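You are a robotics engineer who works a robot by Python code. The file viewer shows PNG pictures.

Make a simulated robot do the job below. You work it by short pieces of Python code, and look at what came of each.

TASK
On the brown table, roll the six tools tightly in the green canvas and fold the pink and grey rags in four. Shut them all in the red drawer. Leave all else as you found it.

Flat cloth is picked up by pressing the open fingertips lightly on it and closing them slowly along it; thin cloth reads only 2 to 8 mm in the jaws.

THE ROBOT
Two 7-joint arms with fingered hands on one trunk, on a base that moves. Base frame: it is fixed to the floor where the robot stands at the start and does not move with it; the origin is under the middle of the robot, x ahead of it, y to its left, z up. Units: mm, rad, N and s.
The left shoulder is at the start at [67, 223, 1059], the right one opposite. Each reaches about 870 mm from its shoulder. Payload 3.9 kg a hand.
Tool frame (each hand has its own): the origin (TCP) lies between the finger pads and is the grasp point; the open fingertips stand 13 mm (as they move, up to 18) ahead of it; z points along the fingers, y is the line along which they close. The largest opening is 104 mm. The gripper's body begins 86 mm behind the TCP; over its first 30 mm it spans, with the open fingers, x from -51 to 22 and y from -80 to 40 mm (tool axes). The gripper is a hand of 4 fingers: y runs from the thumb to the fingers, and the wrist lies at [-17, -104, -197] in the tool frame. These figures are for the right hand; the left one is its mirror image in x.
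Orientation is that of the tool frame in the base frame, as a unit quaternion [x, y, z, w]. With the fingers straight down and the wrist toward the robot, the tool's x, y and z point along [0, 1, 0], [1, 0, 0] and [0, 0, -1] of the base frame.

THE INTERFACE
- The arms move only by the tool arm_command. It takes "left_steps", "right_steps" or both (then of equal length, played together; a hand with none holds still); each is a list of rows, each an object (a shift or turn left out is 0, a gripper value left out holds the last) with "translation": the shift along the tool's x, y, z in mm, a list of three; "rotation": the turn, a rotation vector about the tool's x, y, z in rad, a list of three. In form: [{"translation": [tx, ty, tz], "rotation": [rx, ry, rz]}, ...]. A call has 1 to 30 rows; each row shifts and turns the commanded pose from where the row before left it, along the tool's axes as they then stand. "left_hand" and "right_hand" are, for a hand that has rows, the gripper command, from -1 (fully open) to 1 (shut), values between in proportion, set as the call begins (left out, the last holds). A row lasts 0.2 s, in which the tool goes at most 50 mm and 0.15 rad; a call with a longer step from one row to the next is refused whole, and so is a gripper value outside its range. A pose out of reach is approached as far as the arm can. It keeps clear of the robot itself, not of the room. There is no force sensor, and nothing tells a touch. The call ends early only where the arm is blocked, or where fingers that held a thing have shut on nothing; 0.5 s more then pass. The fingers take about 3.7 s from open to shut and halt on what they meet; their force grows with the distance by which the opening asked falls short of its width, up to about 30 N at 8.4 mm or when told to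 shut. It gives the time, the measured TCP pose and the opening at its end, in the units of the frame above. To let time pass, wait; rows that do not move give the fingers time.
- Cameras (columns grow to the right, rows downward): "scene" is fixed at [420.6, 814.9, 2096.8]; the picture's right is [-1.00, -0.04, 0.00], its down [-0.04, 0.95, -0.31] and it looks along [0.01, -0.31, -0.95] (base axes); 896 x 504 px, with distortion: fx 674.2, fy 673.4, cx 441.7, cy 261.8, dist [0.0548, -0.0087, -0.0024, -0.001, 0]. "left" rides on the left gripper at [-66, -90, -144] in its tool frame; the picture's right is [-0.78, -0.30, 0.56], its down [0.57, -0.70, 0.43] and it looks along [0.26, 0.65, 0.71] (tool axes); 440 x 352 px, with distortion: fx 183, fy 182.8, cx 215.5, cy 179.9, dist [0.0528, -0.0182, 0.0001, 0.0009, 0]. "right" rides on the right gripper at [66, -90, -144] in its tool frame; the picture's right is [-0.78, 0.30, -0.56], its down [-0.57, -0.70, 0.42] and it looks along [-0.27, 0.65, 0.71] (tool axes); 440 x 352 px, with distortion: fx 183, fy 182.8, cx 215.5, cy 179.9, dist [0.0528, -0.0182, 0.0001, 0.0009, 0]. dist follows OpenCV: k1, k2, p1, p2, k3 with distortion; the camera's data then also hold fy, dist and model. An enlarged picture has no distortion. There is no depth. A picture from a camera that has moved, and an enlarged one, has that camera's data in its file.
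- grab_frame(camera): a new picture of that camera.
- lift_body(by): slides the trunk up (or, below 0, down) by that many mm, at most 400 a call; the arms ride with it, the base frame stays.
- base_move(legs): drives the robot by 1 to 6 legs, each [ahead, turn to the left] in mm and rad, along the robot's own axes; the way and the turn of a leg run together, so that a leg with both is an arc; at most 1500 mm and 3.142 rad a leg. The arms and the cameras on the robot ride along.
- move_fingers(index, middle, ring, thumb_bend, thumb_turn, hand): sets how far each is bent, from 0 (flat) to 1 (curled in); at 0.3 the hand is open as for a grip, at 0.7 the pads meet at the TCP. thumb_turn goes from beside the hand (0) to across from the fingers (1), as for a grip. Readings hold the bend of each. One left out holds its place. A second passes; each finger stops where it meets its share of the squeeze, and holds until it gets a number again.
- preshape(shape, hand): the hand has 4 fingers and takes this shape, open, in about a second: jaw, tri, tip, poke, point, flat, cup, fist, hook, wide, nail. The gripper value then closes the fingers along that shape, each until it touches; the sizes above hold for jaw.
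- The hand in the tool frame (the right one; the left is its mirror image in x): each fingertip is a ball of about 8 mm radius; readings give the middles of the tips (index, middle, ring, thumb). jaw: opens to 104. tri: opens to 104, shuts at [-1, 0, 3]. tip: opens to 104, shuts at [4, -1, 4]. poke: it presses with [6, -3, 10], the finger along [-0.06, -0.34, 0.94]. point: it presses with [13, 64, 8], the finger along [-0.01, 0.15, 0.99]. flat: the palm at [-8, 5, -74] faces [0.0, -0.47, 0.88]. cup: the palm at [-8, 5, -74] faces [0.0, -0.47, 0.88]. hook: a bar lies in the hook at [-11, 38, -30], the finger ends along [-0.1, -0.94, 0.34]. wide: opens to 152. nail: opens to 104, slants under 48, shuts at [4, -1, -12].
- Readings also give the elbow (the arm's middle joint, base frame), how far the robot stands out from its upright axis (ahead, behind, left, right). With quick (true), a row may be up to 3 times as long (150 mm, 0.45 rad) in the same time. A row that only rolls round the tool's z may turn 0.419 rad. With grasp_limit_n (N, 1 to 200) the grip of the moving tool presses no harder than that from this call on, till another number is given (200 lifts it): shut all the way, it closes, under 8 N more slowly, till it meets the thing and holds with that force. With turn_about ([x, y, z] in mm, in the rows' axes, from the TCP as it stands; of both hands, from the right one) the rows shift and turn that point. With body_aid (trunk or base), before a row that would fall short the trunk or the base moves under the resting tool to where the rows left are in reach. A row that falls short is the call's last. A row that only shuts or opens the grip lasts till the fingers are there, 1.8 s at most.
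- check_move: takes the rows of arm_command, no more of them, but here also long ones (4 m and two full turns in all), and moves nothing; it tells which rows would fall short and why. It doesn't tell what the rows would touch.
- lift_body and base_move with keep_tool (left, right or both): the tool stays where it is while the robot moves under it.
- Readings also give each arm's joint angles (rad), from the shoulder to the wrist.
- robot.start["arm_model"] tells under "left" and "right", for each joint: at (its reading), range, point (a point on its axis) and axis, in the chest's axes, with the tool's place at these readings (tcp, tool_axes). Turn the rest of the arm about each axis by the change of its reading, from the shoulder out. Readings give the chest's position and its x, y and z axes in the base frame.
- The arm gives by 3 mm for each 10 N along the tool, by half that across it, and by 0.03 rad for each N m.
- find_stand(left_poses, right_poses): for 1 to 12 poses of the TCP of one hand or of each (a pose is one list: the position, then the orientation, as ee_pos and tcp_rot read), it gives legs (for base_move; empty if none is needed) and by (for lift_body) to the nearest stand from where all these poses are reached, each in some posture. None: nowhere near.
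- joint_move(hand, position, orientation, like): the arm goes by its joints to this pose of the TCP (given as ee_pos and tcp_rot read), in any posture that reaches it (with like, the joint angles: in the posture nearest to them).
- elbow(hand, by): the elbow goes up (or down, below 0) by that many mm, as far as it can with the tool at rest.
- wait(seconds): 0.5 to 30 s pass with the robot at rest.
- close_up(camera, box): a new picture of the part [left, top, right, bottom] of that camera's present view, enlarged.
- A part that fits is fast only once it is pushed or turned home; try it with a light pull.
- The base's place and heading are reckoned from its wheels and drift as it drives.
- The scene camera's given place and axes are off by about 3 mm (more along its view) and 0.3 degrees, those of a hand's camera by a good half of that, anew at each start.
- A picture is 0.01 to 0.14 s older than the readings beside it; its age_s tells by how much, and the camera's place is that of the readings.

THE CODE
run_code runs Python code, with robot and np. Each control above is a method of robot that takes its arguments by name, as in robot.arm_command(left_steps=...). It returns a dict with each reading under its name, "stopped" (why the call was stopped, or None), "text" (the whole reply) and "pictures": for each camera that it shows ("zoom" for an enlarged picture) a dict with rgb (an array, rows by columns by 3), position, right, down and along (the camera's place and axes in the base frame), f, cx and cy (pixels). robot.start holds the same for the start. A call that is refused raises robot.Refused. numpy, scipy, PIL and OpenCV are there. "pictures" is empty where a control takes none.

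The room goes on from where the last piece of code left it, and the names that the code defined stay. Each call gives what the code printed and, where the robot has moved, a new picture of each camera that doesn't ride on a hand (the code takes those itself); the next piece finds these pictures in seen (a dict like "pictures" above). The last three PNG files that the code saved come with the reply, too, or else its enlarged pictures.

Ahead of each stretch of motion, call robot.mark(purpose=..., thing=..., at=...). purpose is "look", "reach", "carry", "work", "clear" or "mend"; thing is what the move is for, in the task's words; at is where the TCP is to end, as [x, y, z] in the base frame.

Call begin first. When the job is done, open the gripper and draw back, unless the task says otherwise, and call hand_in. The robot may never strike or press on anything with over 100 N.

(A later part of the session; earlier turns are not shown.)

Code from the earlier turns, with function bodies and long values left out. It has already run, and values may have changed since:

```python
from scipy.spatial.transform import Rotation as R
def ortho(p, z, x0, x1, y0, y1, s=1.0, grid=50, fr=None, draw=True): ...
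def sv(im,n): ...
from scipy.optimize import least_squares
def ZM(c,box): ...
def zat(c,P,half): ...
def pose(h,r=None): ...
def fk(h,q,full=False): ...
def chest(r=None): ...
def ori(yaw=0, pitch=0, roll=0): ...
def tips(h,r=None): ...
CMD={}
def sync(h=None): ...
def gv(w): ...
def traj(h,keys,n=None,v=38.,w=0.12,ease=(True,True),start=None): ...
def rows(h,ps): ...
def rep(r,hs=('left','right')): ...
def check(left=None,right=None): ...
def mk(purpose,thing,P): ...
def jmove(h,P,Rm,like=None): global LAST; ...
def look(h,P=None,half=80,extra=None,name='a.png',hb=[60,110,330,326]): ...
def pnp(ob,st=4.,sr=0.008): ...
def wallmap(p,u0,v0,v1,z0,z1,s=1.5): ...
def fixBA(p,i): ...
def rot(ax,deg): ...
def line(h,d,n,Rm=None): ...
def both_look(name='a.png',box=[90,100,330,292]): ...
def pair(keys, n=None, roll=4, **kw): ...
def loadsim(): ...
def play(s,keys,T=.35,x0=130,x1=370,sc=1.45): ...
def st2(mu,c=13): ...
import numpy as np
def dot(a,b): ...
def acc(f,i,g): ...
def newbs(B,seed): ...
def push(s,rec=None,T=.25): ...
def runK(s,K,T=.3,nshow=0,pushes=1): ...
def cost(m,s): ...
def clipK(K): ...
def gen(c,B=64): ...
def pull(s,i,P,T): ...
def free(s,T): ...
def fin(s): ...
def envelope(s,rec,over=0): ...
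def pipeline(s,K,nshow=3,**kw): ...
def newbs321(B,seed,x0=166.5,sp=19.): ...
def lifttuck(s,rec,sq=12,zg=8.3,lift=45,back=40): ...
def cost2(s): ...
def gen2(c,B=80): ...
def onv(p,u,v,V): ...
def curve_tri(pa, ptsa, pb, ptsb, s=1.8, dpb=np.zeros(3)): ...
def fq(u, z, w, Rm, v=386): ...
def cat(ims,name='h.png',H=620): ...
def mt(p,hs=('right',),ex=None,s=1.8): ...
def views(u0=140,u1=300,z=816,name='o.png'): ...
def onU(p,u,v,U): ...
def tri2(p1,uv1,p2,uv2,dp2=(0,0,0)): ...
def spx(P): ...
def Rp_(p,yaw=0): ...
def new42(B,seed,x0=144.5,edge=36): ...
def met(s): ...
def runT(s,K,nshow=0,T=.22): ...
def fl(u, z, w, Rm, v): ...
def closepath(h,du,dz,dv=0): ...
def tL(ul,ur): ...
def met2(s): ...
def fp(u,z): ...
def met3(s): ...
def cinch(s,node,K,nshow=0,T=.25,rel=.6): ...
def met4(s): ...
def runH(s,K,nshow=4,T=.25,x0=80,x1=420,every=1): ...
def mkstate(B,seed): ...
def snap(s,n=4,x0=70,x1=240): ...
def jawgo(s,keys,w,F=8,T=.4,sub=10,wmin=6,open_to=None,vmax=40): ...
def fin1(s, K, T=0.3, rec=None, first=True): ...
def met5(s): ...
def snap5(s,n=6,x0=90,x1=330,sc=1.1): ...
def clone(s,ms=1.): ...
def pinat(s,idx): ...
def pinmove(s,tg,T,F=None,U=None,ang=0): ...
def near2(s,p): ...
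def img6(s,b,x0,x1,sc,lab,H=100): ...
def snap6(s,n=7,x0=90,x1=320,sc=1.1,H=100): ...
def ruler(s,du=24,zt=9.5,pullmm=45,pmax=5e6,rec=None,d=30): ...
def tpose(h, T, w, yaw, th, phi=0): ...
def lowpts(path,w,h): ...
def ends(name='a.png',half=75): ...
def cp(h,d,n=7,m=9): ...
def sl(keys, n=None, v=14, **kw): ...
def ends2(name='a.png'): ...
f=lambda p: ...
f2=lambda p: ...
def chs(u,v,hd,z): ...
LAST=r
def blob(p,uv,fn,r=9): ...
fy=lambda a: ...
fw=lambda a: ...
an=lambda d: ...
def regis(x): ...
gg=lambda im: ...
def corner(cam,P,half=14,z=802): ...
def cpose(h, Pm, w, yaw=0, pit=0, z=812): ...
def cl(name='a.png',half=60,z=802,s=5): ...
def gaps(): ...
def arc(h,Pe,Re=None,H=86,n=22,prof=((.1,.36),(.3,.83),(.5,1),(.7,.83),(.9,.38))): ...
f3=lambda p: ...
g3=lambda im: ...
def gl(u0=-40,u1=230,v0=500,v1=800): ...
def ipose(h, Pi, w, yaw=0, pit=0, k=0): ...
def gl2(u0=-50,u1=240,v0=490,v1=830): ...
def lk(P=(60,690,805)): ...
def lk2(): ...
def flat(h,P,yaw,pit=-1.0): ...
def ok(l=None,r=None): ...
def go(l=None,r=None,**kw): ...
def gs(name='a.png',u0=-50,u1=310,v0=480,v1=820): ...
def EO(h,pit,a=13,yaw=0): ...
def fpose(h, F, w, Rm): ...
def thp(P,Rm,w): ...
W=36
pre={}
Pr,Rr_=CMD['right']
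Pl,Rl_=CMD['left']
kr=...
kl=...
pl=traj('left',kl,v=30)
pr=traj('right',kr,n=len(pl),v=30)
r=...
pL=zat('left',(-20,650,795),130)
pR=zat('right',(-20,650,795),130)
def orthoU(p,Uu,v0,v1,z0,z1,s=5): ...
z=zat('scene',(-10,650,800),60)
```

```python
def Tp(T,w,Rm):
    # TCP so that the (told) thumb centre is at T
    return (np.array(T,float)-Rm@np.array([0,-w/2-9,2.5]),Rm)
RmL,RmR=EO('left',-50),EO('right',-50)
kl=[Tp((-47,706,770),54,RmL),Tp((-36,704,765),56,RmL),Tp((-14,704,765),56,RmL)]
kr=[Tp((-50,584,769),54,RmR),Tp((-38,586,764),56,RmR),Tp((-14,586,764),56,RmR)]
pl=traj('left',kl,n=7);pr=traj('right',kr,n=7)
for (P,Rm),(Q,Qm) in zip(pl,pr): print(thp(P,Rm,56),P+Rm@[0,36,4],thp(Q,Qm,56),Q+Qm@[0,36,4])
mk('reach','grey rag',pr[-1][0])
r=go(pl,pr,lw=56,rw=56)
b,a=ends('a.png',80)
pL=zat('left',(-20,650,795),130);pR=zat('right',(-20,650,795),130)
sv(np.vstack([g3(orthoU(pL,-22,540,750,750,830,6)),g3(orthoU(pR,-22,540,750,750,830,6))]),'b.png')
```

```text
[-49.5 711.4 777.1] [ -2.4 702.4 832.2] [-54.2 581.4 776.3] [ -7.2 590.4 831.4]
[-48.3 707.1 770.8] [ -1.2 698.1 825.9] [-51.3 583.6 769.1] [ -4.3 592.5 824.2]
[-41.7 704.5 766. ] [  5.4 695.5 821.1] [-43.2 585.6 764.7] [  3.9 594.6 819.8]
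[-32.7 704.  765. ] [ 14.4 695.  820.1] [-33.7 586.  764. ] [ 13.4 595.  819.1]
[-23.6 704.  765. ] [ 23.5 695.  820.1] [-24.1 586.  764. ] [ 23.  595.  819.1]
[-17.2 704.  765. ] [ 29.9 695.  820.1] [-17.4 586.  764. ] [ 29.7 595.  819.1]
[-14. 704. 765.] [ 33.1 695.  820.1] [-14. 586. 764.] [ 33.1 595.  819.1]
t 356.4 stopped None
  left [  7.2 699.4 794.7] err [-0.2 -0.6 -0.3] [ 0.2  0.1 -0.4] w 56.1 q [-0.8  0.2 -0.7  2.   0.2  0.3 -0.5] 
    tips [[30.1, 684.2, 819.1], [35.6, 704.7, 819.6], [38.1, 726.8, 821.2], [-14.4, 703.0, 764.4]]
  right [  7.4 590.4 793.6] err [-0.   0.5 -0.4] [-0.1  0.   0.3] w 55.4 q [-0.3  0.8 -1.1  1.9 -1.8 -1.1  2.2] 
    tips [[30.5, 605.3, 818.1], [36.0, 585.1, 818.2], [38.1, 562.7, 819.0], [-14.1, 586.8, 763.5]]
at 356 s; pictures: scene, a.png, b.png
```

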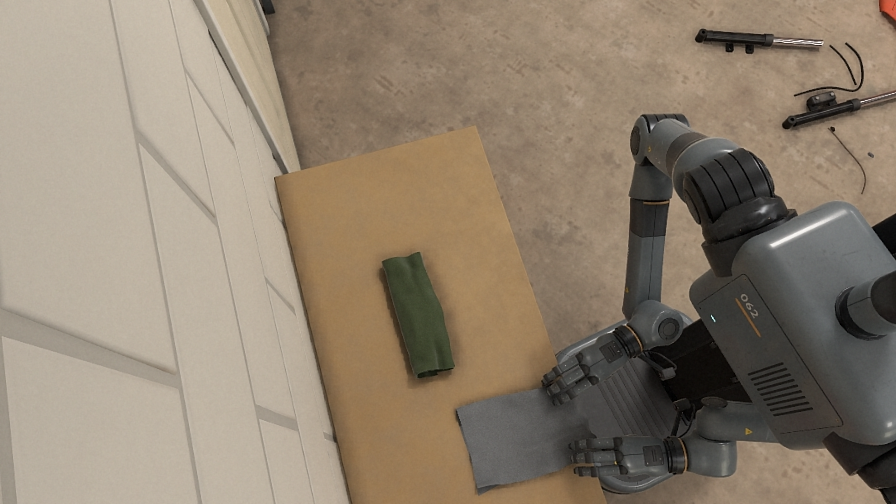

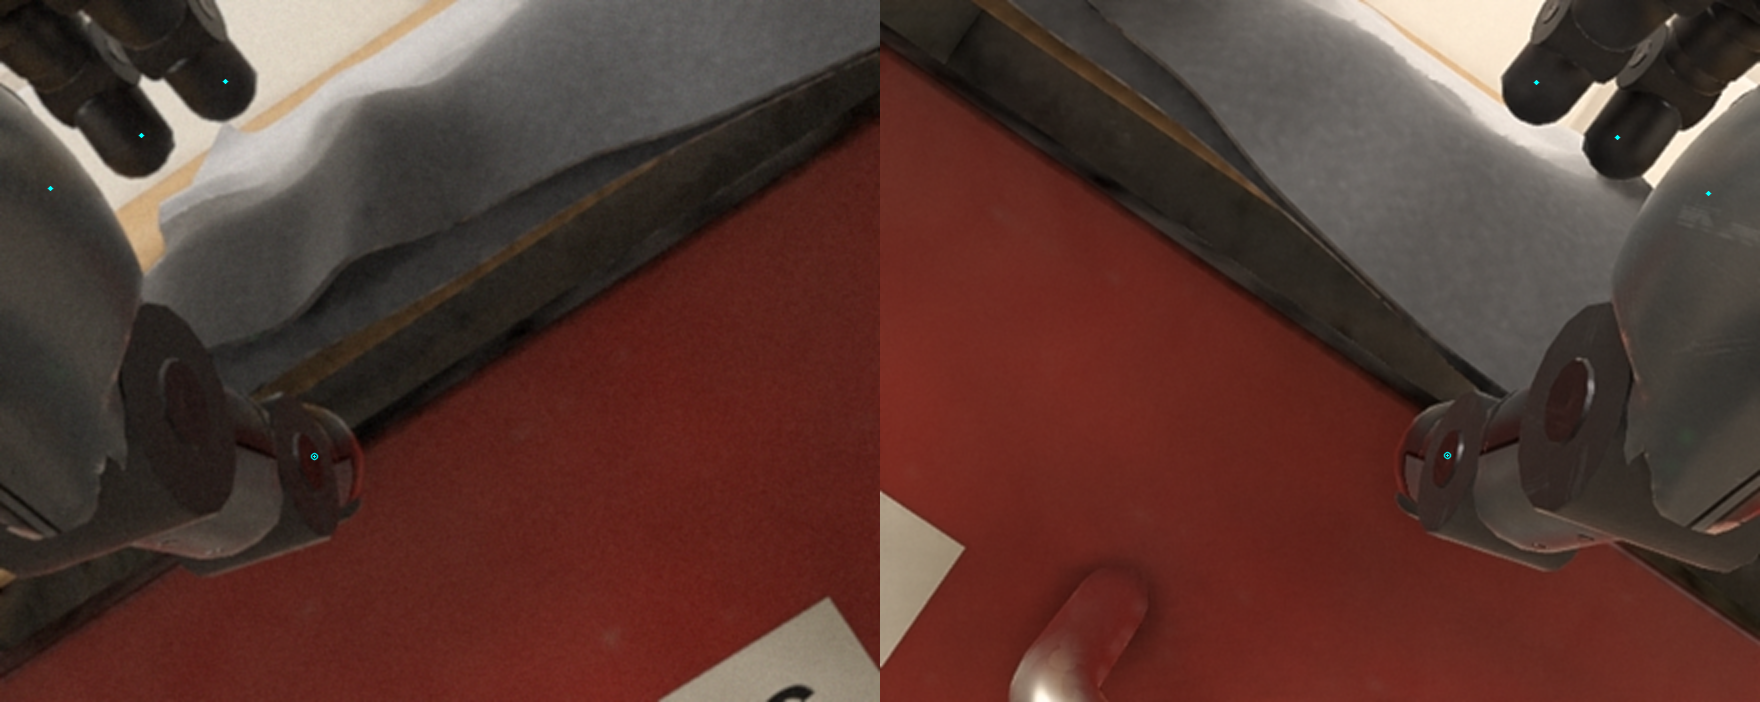

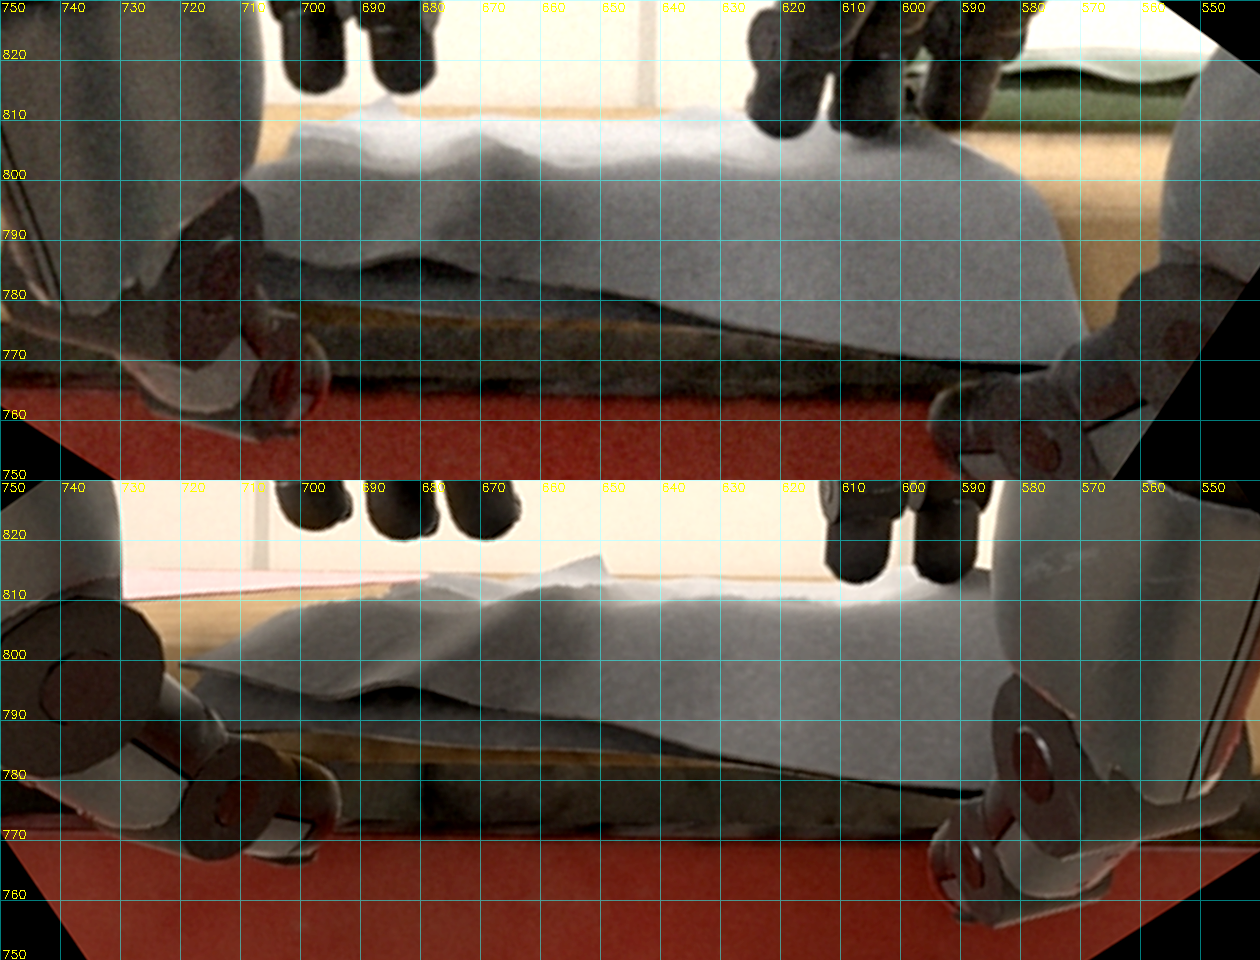

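```python
pl=traj('left',[Tp((-15,704,779),44,RmL),Tp((-16,704,791),26,RmL)],n=6)
pr=traj('right',[Tp((-15,586,782),44,RmR),Tp((-16,586,798),26,RmR)],n=6)
mk('reach','grey rag',pr[-1][0])
r=go(pl,pr,lw=26,rw=26)
b,a=ends('a.png',70)
pL=zat('left',(-20,650,805),130);pR=zat('right',(-20,650,805),130)
sv(np.vstack([g3(orthoU(pL,-22,540,750,765,845,6)),g3(orthoU(pR,-22,540,750,765,845,6))]),'b.png')
```

```text
t 358.2 stopped stopped in row 6 (right hand): the held thing left the tool; the commanded pose is now the measured one
  left [ -3.9 701.8 809.9] err [ 0.2 -0.   0.4] [ 0.2  0.  -0.5] w 24.8 q [-0.9  0.2 -0.8  2.1  0.2  0.3 -0.5] 
    tips [[9.9, 689.1, 823.2], [14.8, 709.4, 823.2], [15.9, 729.4, 825.9], [-15.3, 704.0, 791.3]]
  right [ -4.2 589.1 816.5] err [-0.2  1.   0. ] [-0.1  0.   0.3] w 24.1 q [-0.4  0.8 -1.1  1.9 -1.8 -1.1  2.1] 
    tips [[9.2, 601.3, 829.5], [14.2, 582.0, 828.9], [16.0, 561.8, 830.0], [-15.5, 587.4, 798.1]]
clock: 358.2
left_ee_pos: [107.3, 754.5, 809.9]
left_tcp_rot: [0.596, 0.682, 0.309, 0.29]
left_gripper_width: 24.8
left_shape: jaw
left_bend: [0.6, 0.6, 0.6, 0.61, 1.0]
left_fingertips: [[-9.6, 20.5, 4.2], [11.3, 21.0, 3.9], [30.9, 21.2, -0.9], [0.0, -21.7, 3.0]]
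left_joint angles: [-0.888, 0.251, -0.749, 2.11, 0.216, 0.3, -0.494]
left_elbow: [-419.2, 713.0, 1015.9]
right_ee_pos: [146.1, 648.7, 816.5]
right_tcp_rot: [0.435, 0.795, 0.38, 0.189]
right_gripper_width: 24.1
right_shape: jaw
right_bend: [0.61, 0.6, 0.6, 0.61, 1.0]
right_fingertips: [[9.2, 19.9, 4.0], [-10.7, 20.2, 4.3], [-30.8, 19.7
at 358 s; pictures: scene, a.png, b.png
```

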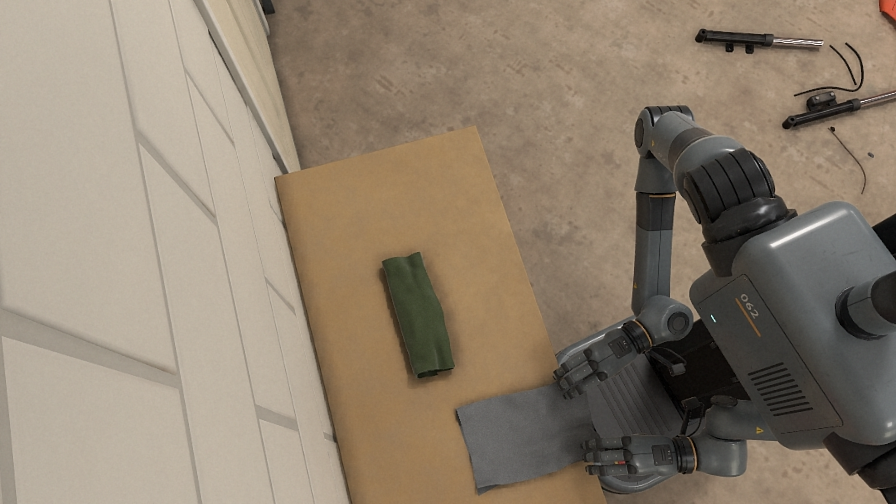

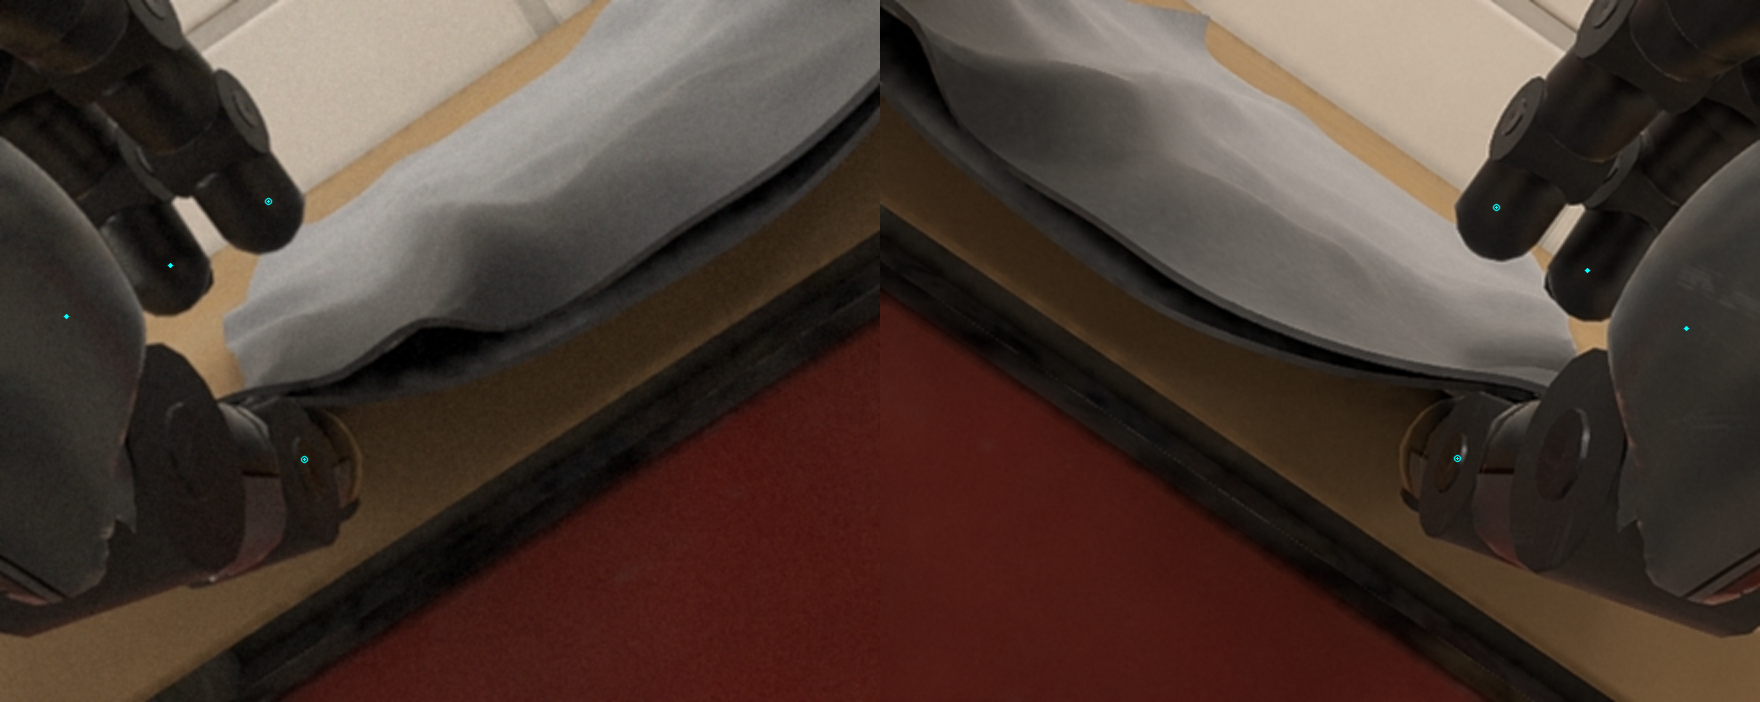

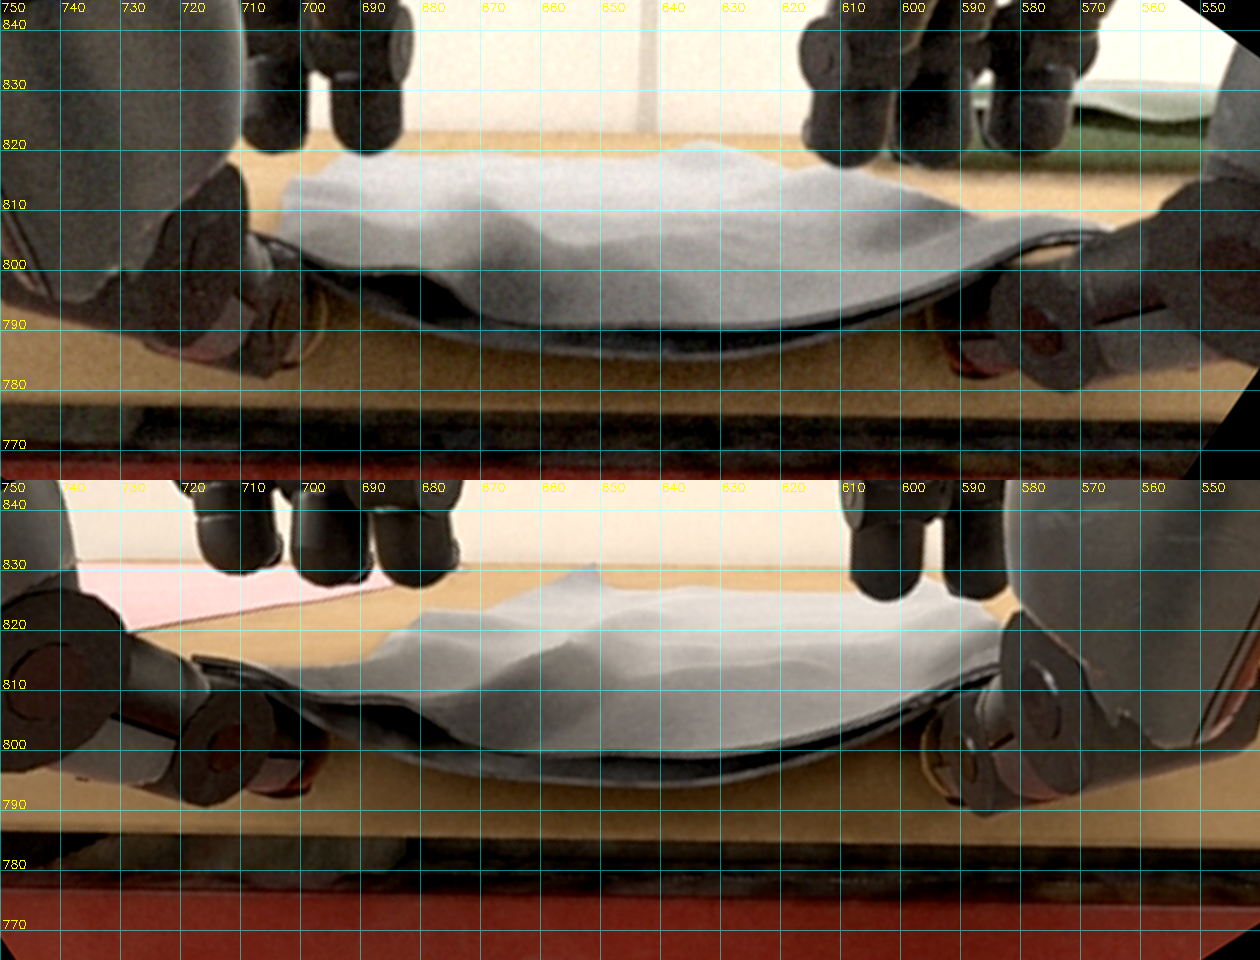

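```python
sync()
eL=Tp((-15.5,704,793),0,RmL);eR=Tp((-15.5,587,800),0,RmR)
pl=traj('left',[eL],n=5)+[eL]*2;pr=traj('right',[eR],n=5)+[eR]*2
r=go(pl,pr,lw=0,rw=0,grasp_limit_n=15)
if r['stopped']: sync()
gaps()
b,a=ends('a.png',60)
pL=zat('left',(-20,650,805),130);pR=zat('right',(-20,650,805),130)
sv(np.vstack([g3(orthoU(pL,-22,540,750,765,845,6)),g3(orthoU(pR,-22,540,750,765,845,6))]),'b.png')
z=ZM('scene',[400,330,660,504]);sv(g3(ortho(z,803,-60,260,520,760,3,grid=20)),'c.png')
```

```text
t 360.1 stopped None
  left [-11.  703.8 804.4] err [0.7 0.4 2.9] [ 0.1 -0.4  0.2] w 0.0 q [-0.9  0.3 -0.8  2.1  0.2  0.3 -0.5] 
    tips [[-2.7, 695.6, 806.8], [-0.8, 713.2, 806.4], [-3.9, 731.9, 802.2], [-13.2, 704.6, 795.6]]
  right [-12.2 588.4 810.4] err [-0.5  0.8  1.9] [ 0.  -0.1  0.2] w 0.0 q [-0.4  0.8 -1.1  1.9 -1.8 -1.1  2.2] 
    tips [[-7.4, 597.1, 810.1], [-0.8, 580.1, 811.9], [-5.1, 560.4, 810.2], [-15.0, 587.9, 800.4]]
left [17.7 18.5 29.6]
right [15.5 19.8 30.8]
at 360 s; pictures: scene, a.png, b.png, c.png
```

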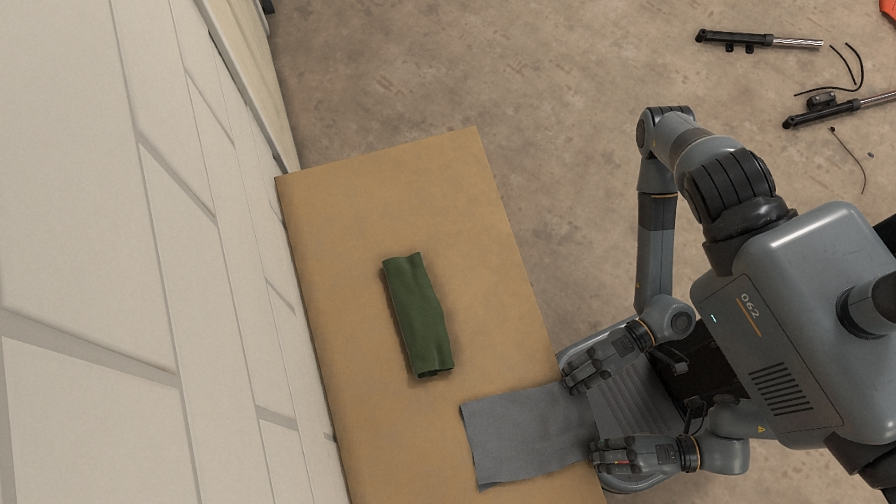

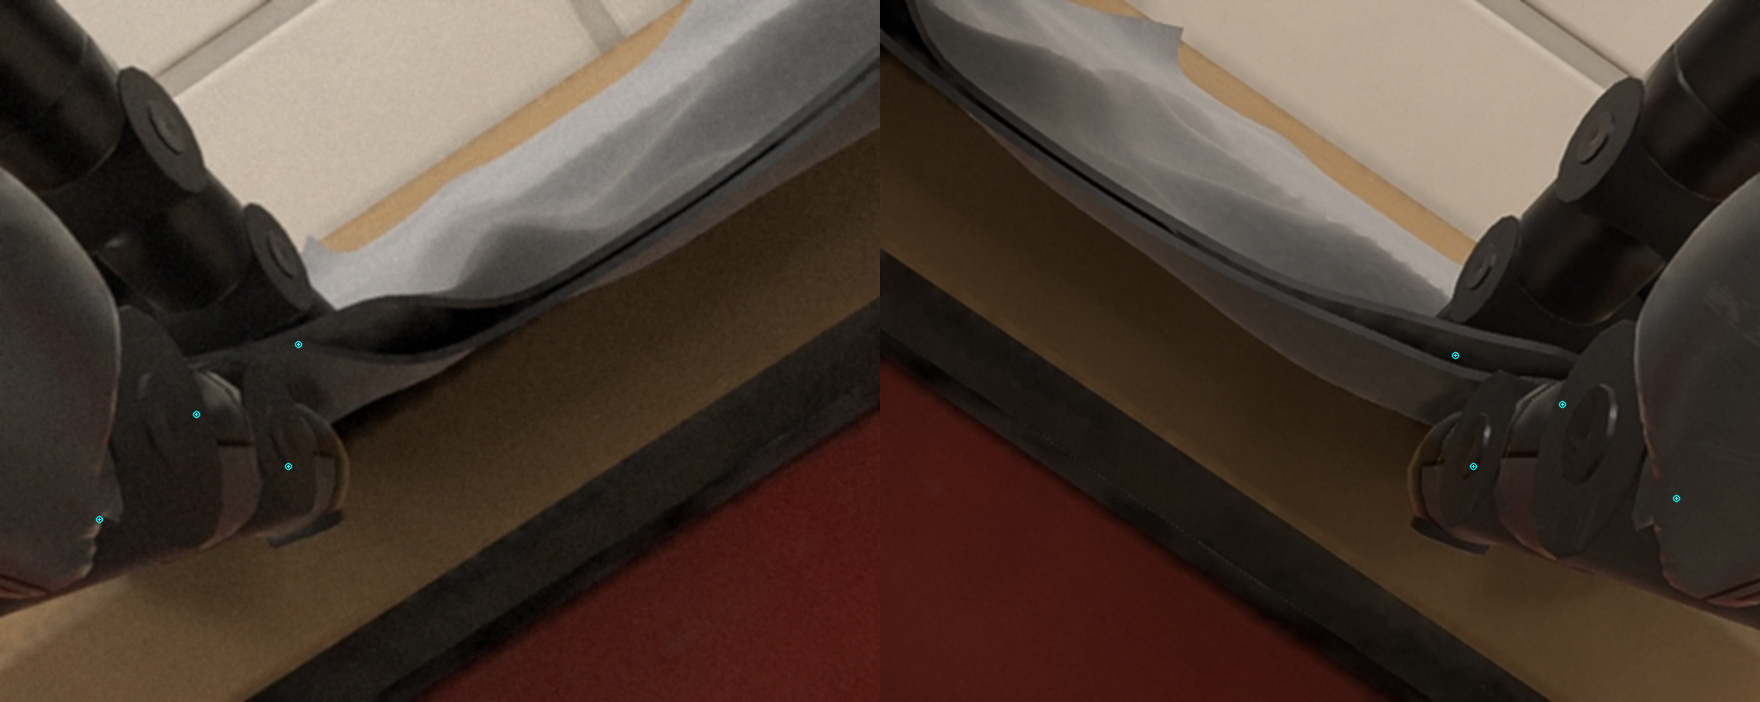

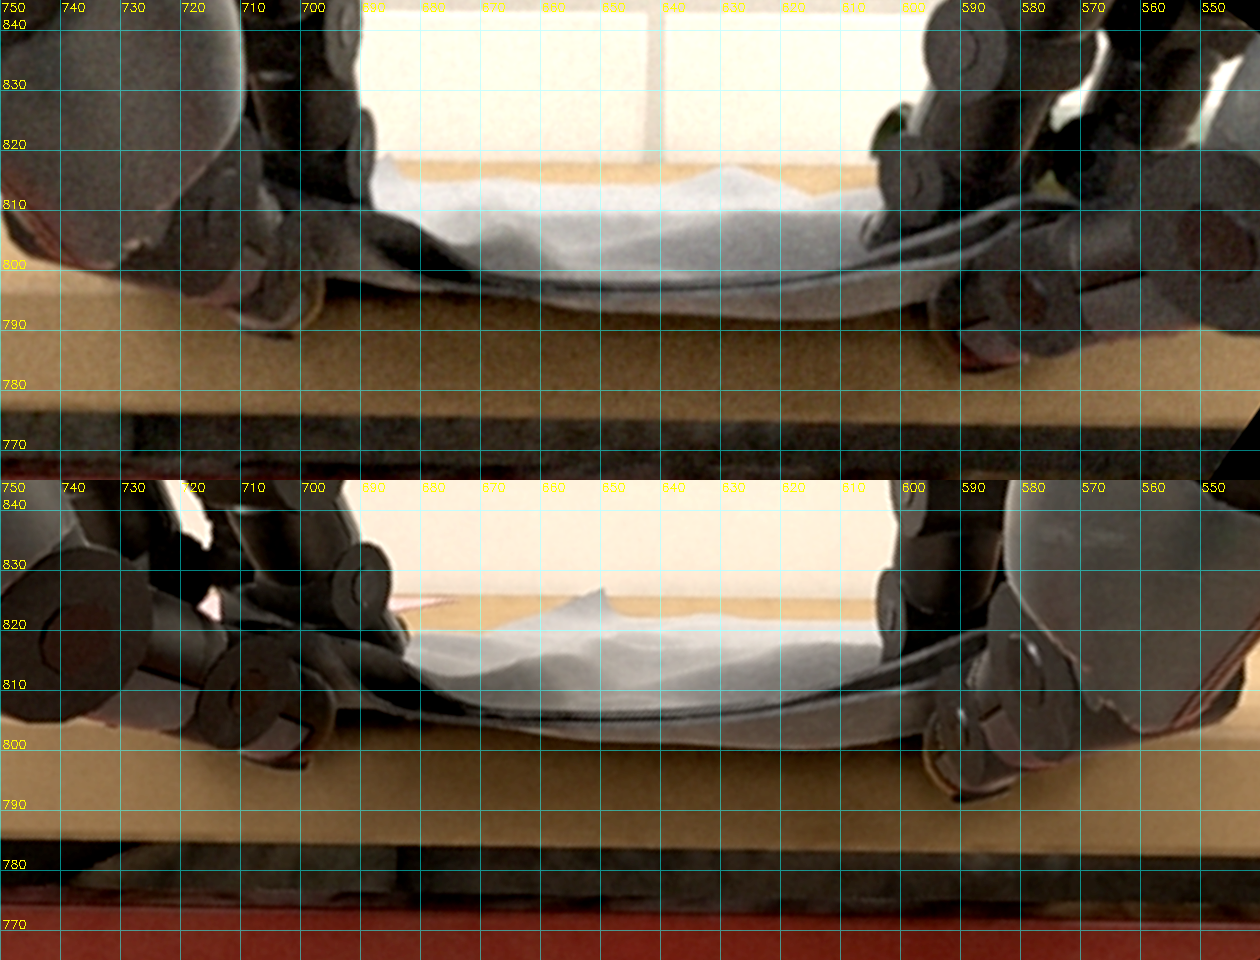

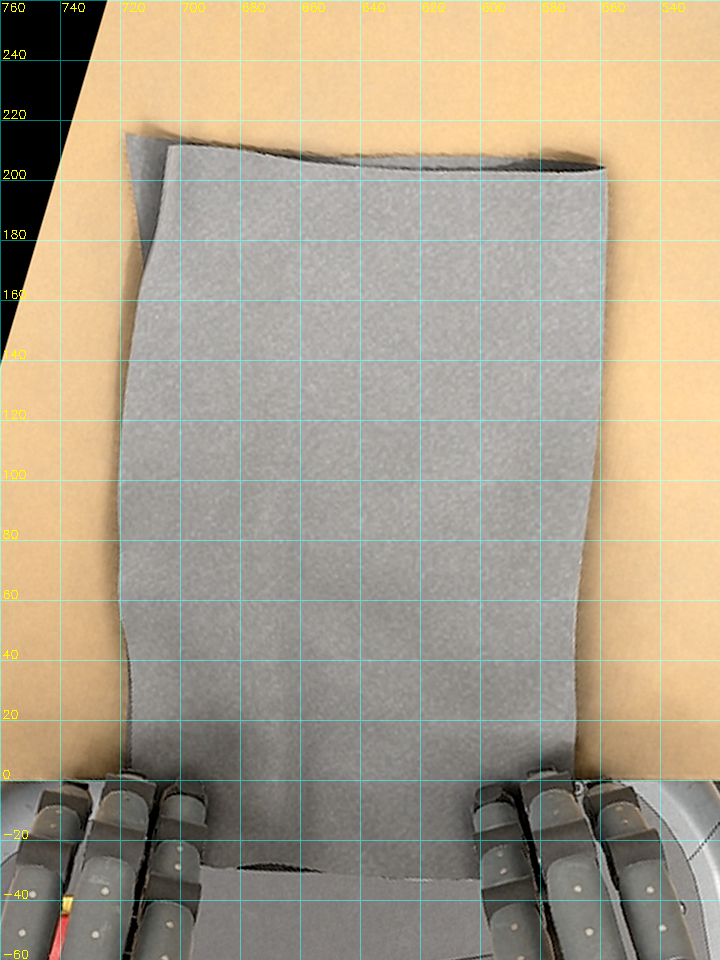

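```python
def foldpath(h,Pe,H,pits=(-45,-26,-2,20,30,32),al=(28,58,90,122,150),n=20,a=13):
    Ps=CMD[h][0];Pe=np.array(Pe,float);ks=[]
    for A,pt in zip(al,pits):
        t=(1-np.cos(np.radians(A)))/2
        P=Ps+(Pe-Ps)*t;P[2]=Ps[2]+(Pe[2]-Ps[2])*t**2+H*np.sin(np.radians(A));ks.append((P,EO(h,pt,a)))
    ks.append((Pe,EO(h,pits[-1],a)))
    return traj(h,ks,n=n)
pl=foldpath('left',(186,700,830),82);pr=foldpath('right',(180,582,833),80)
for (P,Rm),(Q,Qm) in zip(pl,pr): print(P,Q,np.hypot(Q[0]-88,Q[2]-803).round(0),(P+Rm@[-66,-90,-144]-Q-Qm@[66,-90,-144]))
print(ok(pl,pr))
```

```text
[ -8.8 703.4 813.3] [ -8.8 587.5 820.3] 98.0 [-0.  63.6 -7.1]
[ -2.4 703.2 835.4] [ -2.4 587.3 842.3] 99.0 [-0.1 63.7 -7.3]
[  7.4 703.1 851. ] [  7.1 587.  857. ] 97.0 [ 0.2 63.8 -6.4]
[ 16.1 702.9 860.1] [ 15.5 586.8 865.8] 96.0 [ 0.5 63.9 -6. ]
[ 24.7 702.8 866.7] [ 23.8 586.6 872.2] 94.0 [ 0.8 64.  -5.7]
[ 33.9 702.6 872.1] [ 32.6 586.3 877.3] 93.0 [ 1.1 64.1 -5.4]
[ 43.8 702.4 877.4] [ 42.3 586.  882.3] 92.0 [ 1.4 64.2 -5.1]
[ 54.2 702.3 882.4] [ 52.3 585.7 886.9] 91.0 [ 1.8 64.3 -4.7]
[ 65.  702.1 886.6] [ 62.8 585.4 890.9] 91.0 [ 2.2 64.4 -4.4]
[ 76.  701.9 889.5] [ 73.4 585.1 893.6] 92.0 [ 2.6 64.6 -4.1]
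[ 87.2 701.7 890.6] [ 84.2 584.8 894.6] 92.0 [ 3.  64.7 -4. ]
[ 98.2 701.5 890.5] [ 94.8 584.5 894.4] 92.0 [ 3.4 64.8 -3.9]
[109.1 701.3 890.1] [105.4 584.2 893.9] 93.0 [ 3.8 64.9 -3.8]
[120.5 701.1 889.4] [116.4 583.9 892.9] 94.0 [ 4.2 65.1 -3.5]
[132.9 700.9 888.4] [128.4 583.5 891.5] 97.0 [ 4.7 65.2 -3.1]
[146.8 700.7 885.9] [141.8 583.1 888.8] 101.0 [ 5.2 65.3 -2.8]
[162.3 700.4 877.2] [156.7 582.7 880. ] 103.0 [ 5.9 65.5 -2.8]
[178.3 700.1 857.3] [172.3 582.2 860.2] 102.0 [ 6.  65.7 -2.9]
[184.  700.  839.3] [178.  582.1 842.2] 98.0 [ 6.  65.8 -3. ]
[186. 700. 830.] [180. 582. 833.] 97.0 [ 6.  65.8 -3. ]
CHECK: left hand would fall short: row 7, 8, 9, 10, 11, 12, 13, 14, 15, 16, 17, 18, 19 (row 7: joint 4, 5 at its end (1 is at the shoulder); short by 10.0 mm and 0.07 rad; another posture of the arm reaches the last pose; with body_aid the robot looks for a place from which the rows are in reach) | 
False
at 360 s; pictures: scene
```

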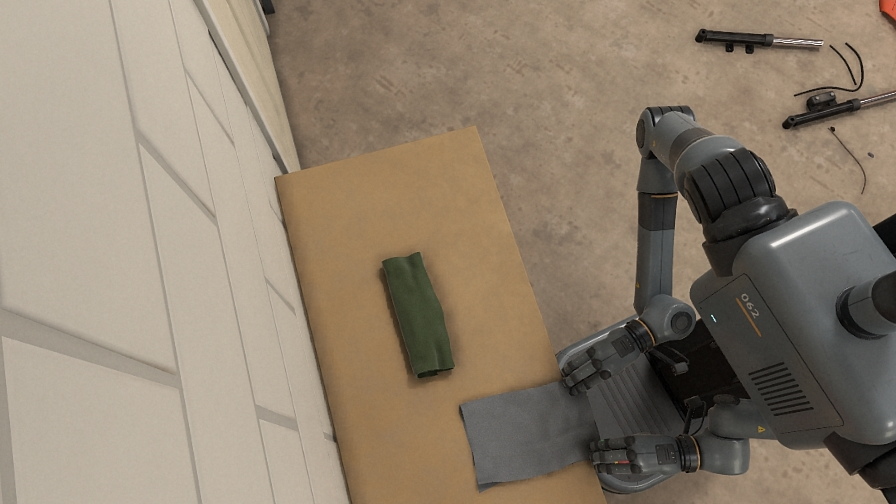

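```python
for pits in [(-48,-36,-14,12,28,32),(-50,-42,-22,4,25,32),(-50,-46,-30,-2,22,32)]:
    pl=foldpath('left',(186,700,830),82,pits);pr=foldpath('right',(180,582,833),80,pits)
    print(pits);r_=check(pl,pr)
print(chest())
print(robot.start['arm_model']['left'])
```

```text
(-48, -36, -14, 12, 28, 32)
left hand would fall short: row 7, 8, 9, 10, 11, 12, 13, 14, 15, 16, 17, 18, 19, 20 (row 7: joint 4, 5 at its end (1 is at the shoulder); short by 9.0 mm and 0.07 rad; another posture of the arm reaches the last pose; with body_aid the robot looks for a place from which the rows are in reach)
left fingertips at the last pose, as now bent (base frame): [[292.0, 812.0, 824.0], [286.0, 828.0, 820.0], [275.0, 845.0, 823.0], [277.0, 817.0, 830.0]]
right fingertips at the last pose, as now bent (base frame): [[319.0, 714.0, 828.0], [327.0, 699.0, 822.0], [331.0, 679.0, 826.0], [311.0, 702.0, 835.0]]
(-50, -42, -22, 4, 25, 32)
left hand would fall short: row 7, 8, 9, 10, 11, 12, 13, 14, 15, 16, 17, 18, 19, 20 (row 7: joint 4, 5 at its end (1 is at the shoulder); short by 5.0 mm and 0.035 rad; another posture of the arm reaches the last pose; with body_aid the robot looks for a place from which the rows are in reach)
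left fingertips at the last pose, as now bent (base frame): [[292.0, 812.0, 824.0], [286.0, 828.0, 820.0], [276.0, 845.0, 823.0], [277.0, 817.0, 831.0]]
right fingertips at the last pose, as now bent (base frame): [[319.0, 714.0, 828.0], [327.0, 699.0, 822.0], [331.0, 679.0, 826.0], [311.0, 702.0, 834.0]]
(-50, -46, -30, -2, 22, 32)
left hand would fall short: row 8, 9, 10, 11, 12, 13, 14, 15, 16, 17, 18, 19, 20 (row 8: joint 4, 5 at its end (1 is at the shoulder); short by 11.0 mm and 0.087 rad; another posture of the arm reaches the last pose; with body_aid the robot looks for a place from which the rows are in reach)
left fingertips at the last pose, as now bent (base frame): [[292.0, 812.0, 824.0], [286.0, 828.0, 820.0], [276.0, 845.0, 823.0], [277.0, 816.0, 831.0]]
right fingertips at the last pose, as now bent (base frame): [[319.0, 714.0, 828.0], [327.0, 699.0, 822.0], [331.0, 680.0, 826.0], [311.0, 702.0, 834.0]]
(array([-320.8,  625.4, 1208.9]), array([[ 1. , -0.2, -0. ],
       [ 0.2,  1. , -0. ],
       [ 0. ,  0. ,  1. ]]))
{'at': [-0.14521, 0.94021, 0.80285, 2.3267, 1.22801, -1.79193, 0.23614], 'range': [[-1.15192, 2.96706], [-0.40143, 2.56563], [-2.56563, 2.56563], [0.03491, 2.51327], [-2.86234, 2.86234], [-2.00713, 2.00713], [-3.00197, 3.00197]], 'point': [[69.8, 153.4, 0.1], [66.9, 222.8, 0.3], [56.8, 292.7, -50.1], [55.7, 469.2, -153.5], [136.6, 471.9, -74.6], [292.9, 480.5, 107.1], [326.0, 480.2, 63.2]], 'axis': [[0.0, -0.9553, -0.2957], [0.9895, 0.0428, -0.1381], [0.116, -0.8053, 0.5814], [0.6518, -0.38, -0.6563], [-0.6249, 0.2212, -0.7487], [-0.1857, -0.9736, -0.1327], [-0.6027, 0.0062, 0.798]], 'slides': [False, False, False, False, False, False, False], 'tcp': [397.6, 462.2, -89.2], 'tool_axes': [[-0.0011, 1.0, -0.0085], [1.0, 0.0011, 0.0011], [0.0011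, -0.0085, -1.0]]}
at 360 s; pictures: scene
```

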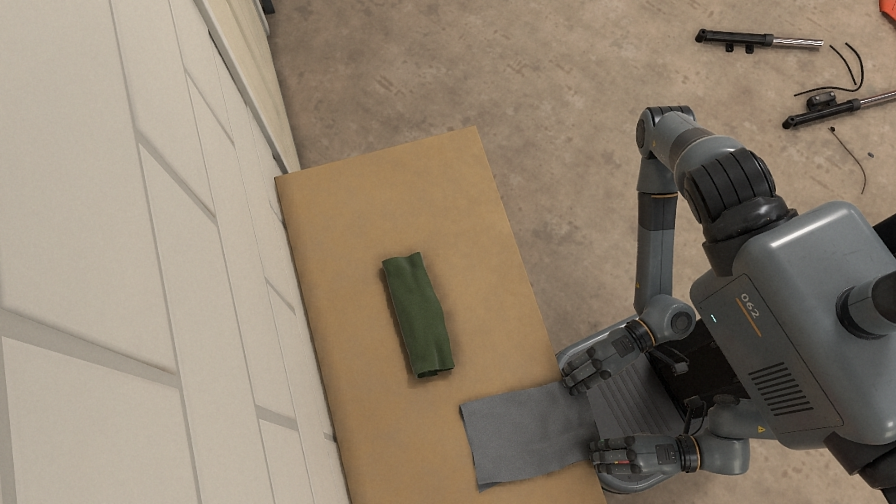

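```python
print(LAST['trunk travel left (down, up)'])
np.set_printoptions(precision=2,suppress=True)
def ikq3(h,P,Rm,q0,j,val,dz=0):
    c,C=chest();c=c+[0,0,dz];Pc=C.T@(np.array(P,float)-c);Rc=C.T@Rm
    def F(q):
        p,r_=fk(h,q);return np.concatenate([p-Pc,200*R.from_matrix(r_@Rc.T).as_rotvec(),[100*(q[j]-val)]])
    s=least_squares(F,q0);return s.x,np.linalg.norm(s.fun[:6]),c+C@fk(h,s.x,True)[2][3]
def track(h,path,q0,dz=0):
    c,C=chest();c=c+[0,0,dz];q=np.array(q0,float);out=[]
    for P,Rm in path:
        Pc=C.T@(np.array(P,float)-c);Rc=C.T@Rm;qp=q.copy()
        def F(q):
            p,r_=fk(h,q);return np.concatenate([p-Pc,200*R.from_matrix(r_@Rc.T).as_rotvec(),0.5*(q-qp)])
        q=least_squares(F,q).x;out.append(q)
    return np.array(out)
pl=foldpath('left',(186,700,830),82);pr=foldpath('right',(180,582,833),80)
q0=np.array(LAST['left_joint angles'])
print(track('left',pl,q0))
q=q0.copy()
for v1 in np.arange(-0.9,0.8,0.15):
    q,e,el=ikq3('left',*CMD['left'],q,0,v1);print(q,round(e,1),el.round(0))
```

```text
[-662.0, 278.0]
[[-0.92  0.25 -0.75  2.14  0.21  0.28 -0.49]
 [-0.97  0.2  -0.75  2.24  0.18  0.13 -0.5 ]
 [-1.01  0.11 -0.76  2.32  0.12 -0.06 -0.5 ]
 [-1.03  0.01 -0.78  2.37  0.05 -0.24 -0.49]
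 [-1.03 -0.09 -0.8   2.4  -0.03 -0.42 -0.46]
 [-1.01 -0.2  -0.83  2.4  -0.12 -0.58 -0.44]
 [-0.97 -0.3  -0.84  2.4  -0.2  -0.74 -0.41]
 [-0.92 -0.4  -0.84  2.37 -0.28 -0.9  -0.38]
 [-0.85 -0.5  -0.83  2.33 -0.35 -1.04 -0.37]
 [-0.77 -0.61 -0.79  2.27 -0.41 -1.17 -0.37]
 [-0.68 -0.72 -0.73  2.2  -0.48 -1.27 -0.37]
 [-0.59 -0.84 -0.65  2.12 -0.55 -1.35 -0.39]
 [-0.47 -0.96 -0.52  2.02 -0.64 -1.41 -0.41]
 [-0.24 -1.03 -0.29  1.93 -0.71 -1.46 -0.4 ]
 [ 0.05 -0.95 -0.07  1.84 -0.67 -1.58 -0.3 ]
 [ 0.26 -0.86  0.07  1.74 -0.61 -1.68 -0.21]
 [ 0.42 -0.77  0.17  1.61 -0.54 -1.75 -0.12]
 [ 0.52 -0.69  0.24  1.47 -0.47 -1.75 -0.06]
 [ 0.53 -0.66  0.27  1.4  -0.45 -1.71 -0.04]
 [ 0.54 -0.65  0.27  1.37 -0.44 -1.69 -0.04]]
[-0.9   0.25 -0.74  2.07  0.17  0.34 -0.44] 0.0 [-514.  843. 1019.]
[-0.75  0.48 -0.82  2.2   0.9   0.39 -1.02] 0.0 [-493.  920. 1009.]
[-0.6   0.65 -0.91  2.23  1.22  0.54 -1.21] 0.0 [-460.  974. 1004.]
[-0.45  0.76 -1.02  2.25  1.38  0.69 -1.28] 0.0 [-423. 1012. 1003.]
[-0.3   0.84 -1.15  2.25  1.49  0.83 -1.31] 0.0 [-386. 1038. 1005.]
[-0.15  0.89 -1.28  2.26  1.57  0.95 -1.31] 0.0 [-349. 1056. 1007.]
[ 0.    0.92 -1.41  2.26  1.63  1.07 -1.31] 0.0 [-313. 1068. 1011.]
[ 0.15  0.93 -1.55  2.26  1.69  1.18 -1.3 ] 0.0 [-277. 1074. 1016.]
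[ 0.3   0.92 -1.69  2.26  1.75  1.3  -1.28] 0.0 [-241. 1075. 1022.]
[ 0.45  0.89 -1.82  2.25  1.81  1.41 -1.26] 0.0 [-204. 1071. 1029.]
[ 0.6   0.84 -1.95  2.25  1.88  1.54 -1.23] 0.0 [-165. 1061. 1037.]
[ 0.75  0.76 -2.08  2.24  1.97  1.67 -1.18] 0.0 [-125. 1043. 1047.]
at 360 s; pictures: none, as the robot has not moved
```

```python
def foldpath(h,Pe,H,pits=(-45,-26,-2,20,30,32),al=(28,58,90,122,150),n=20,a=13,yaws=(0,0,0,0,0,0)):
    Ps=CMD[h][0];Pe=np.array(Pe,float);ks=[]
    for A,pt,yw in zip(al,pits,yaws):
        t=(1-np.cos(np.radians(A)))/2
        P=Ps+(Pe-Ps)*t;P[2]=Ps[2]+(Pe[2]-Ps[2])*t**2+H*np.sin(np.radians(A));ks.append((P,EO(h,pt,a,yw)))
    ks.append((Pe,EO(h,pits[-1],a,yaws[-1])))
    return traj(h,ks,n=n)
def ck(l=None,r=None):
    n=max(len(l or []),len(r or []));a={}
    if l: a['left_steps']=rows('left',list(l)+[l[-1]]*(n-len(l)))
    if r: a['right_steps']=rows('right',list(r)+[r[-1]]*(n-len(r)))
    t=robot.check_move(**a)['text']
    if t.startswith('every row'): return 'OK'
    i=t.find('(row');return t[:10]+t[i:i+95]
pr=foldpath('right',(180,582,833),80)
print(ck(None,pr))
for pits in [(-45,-26,-2,20,30,32),(-35,-15,4,20,30,32),(-25,-8,8,22,30,32)]:
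  for yw in (-12,-8,-4,0,4,8,12):
    pl=foldpath('left',(186,700,830),82,pits,yaws=(yw,yw*.6,0,0,0,0))
    print(pits[0],yw,ck(pl,pr))
```

```text
OK
-45 -12 left hand (row 8: the arm would meet the robot's body; short by 4.0 mm and 0.035 rad; another posture of 
-45 -8 left hand (row 8: the arm would meet the robot's body; short by 9.0 mm and 0.07 rad; another posture of t
-45 -4 left hand (row 7: the arm would meet the robot's body; short by 6.0 mm and 0.035 rad; another posture of 
-45 0 left hand (row 7: joint 4, 5 at its end (1 is at the shoulder); short by 10.0 mm and 0.07 rad; another po
-45 4 left hand (row 7: joint 4, 5 at its end (1 is at the shoulder); short by 11.0 mm and 0.087 rad; another p
-45 8 left hand (row 7: joint 4, 5 at its end (1 is at the shoulder); short by 4.0 mm and 0.035 rad; another po
-45 12 left hand (row 8: joint 4, 5 at its end (1 is at the shoulder); short by 6.0 mm and 0.052 rad; another po
-35 -12 left hand (row 8: the arm would meet the robot's body; short by 10.0 mm and 0.07 rad; another posture of 
-35 -8 left hand (row 7: the arm would meet the robot's body; short by 12.0 mm and 0.087 rad; another posture of
-35 -4 left hand (row 7: the arm would meet the robot's body; short by 4.0 mm and 0.035 rad; another posture of 
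-35 0 left hand (row 7: joint 4, 5 at its end (1 is at the shoulder); short by 11.0 mm and 0.07 rad; another po
-35 4 left hand (row 7: joint 4, 5 at its end (1 is at the shoulder); short by 10.0 mm and 0.07 rad; another po
-35 8 left hand (row 7: joint 4, 5 at its end (1 is at the shoulder); short by 3.0 mm and 0.017 rad; another po
-35 12 left hand (row 8: joint 4, 5 at its end (1 is at the shoulder); short by 6.0 mm and 0.052 rad; another po
-25 -12 left hand (row 8: the arm would meet the robot's body; short by 14.0 mm and 0.087 rad; another posture of
-25 -8 left hand (row 7: the arm would meet the robot's body; short by 3.0 mm and 0.035 rad; another posture of 
-25 -4 left hand (row 8: the arm would meet the robot's body; short by 11.0 mm and 0.07 rad; another posture of 
-25 0 left hand (row 7: joint 4, 5 at its end (1 is at the shoulder); short by 7.0 mm and 0.052 rad; another po
-25 4 left hand (row 7: joint 4, 5 at its end (1 is at the shoulder); short by 3.0 mm and 0.017 rad; another po
-25 8 left hand (row 8: joint 4, 5 at its end (1 is at the shoulder); short by 11.0 mm and 0.07 rad; another po
-25 12 left hand (row 9: joint 4, 5 at its end (1 is at the shoulder); short by 16.0 mm and 0.087 rad; another p
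at 360 s; pictures: scene
```

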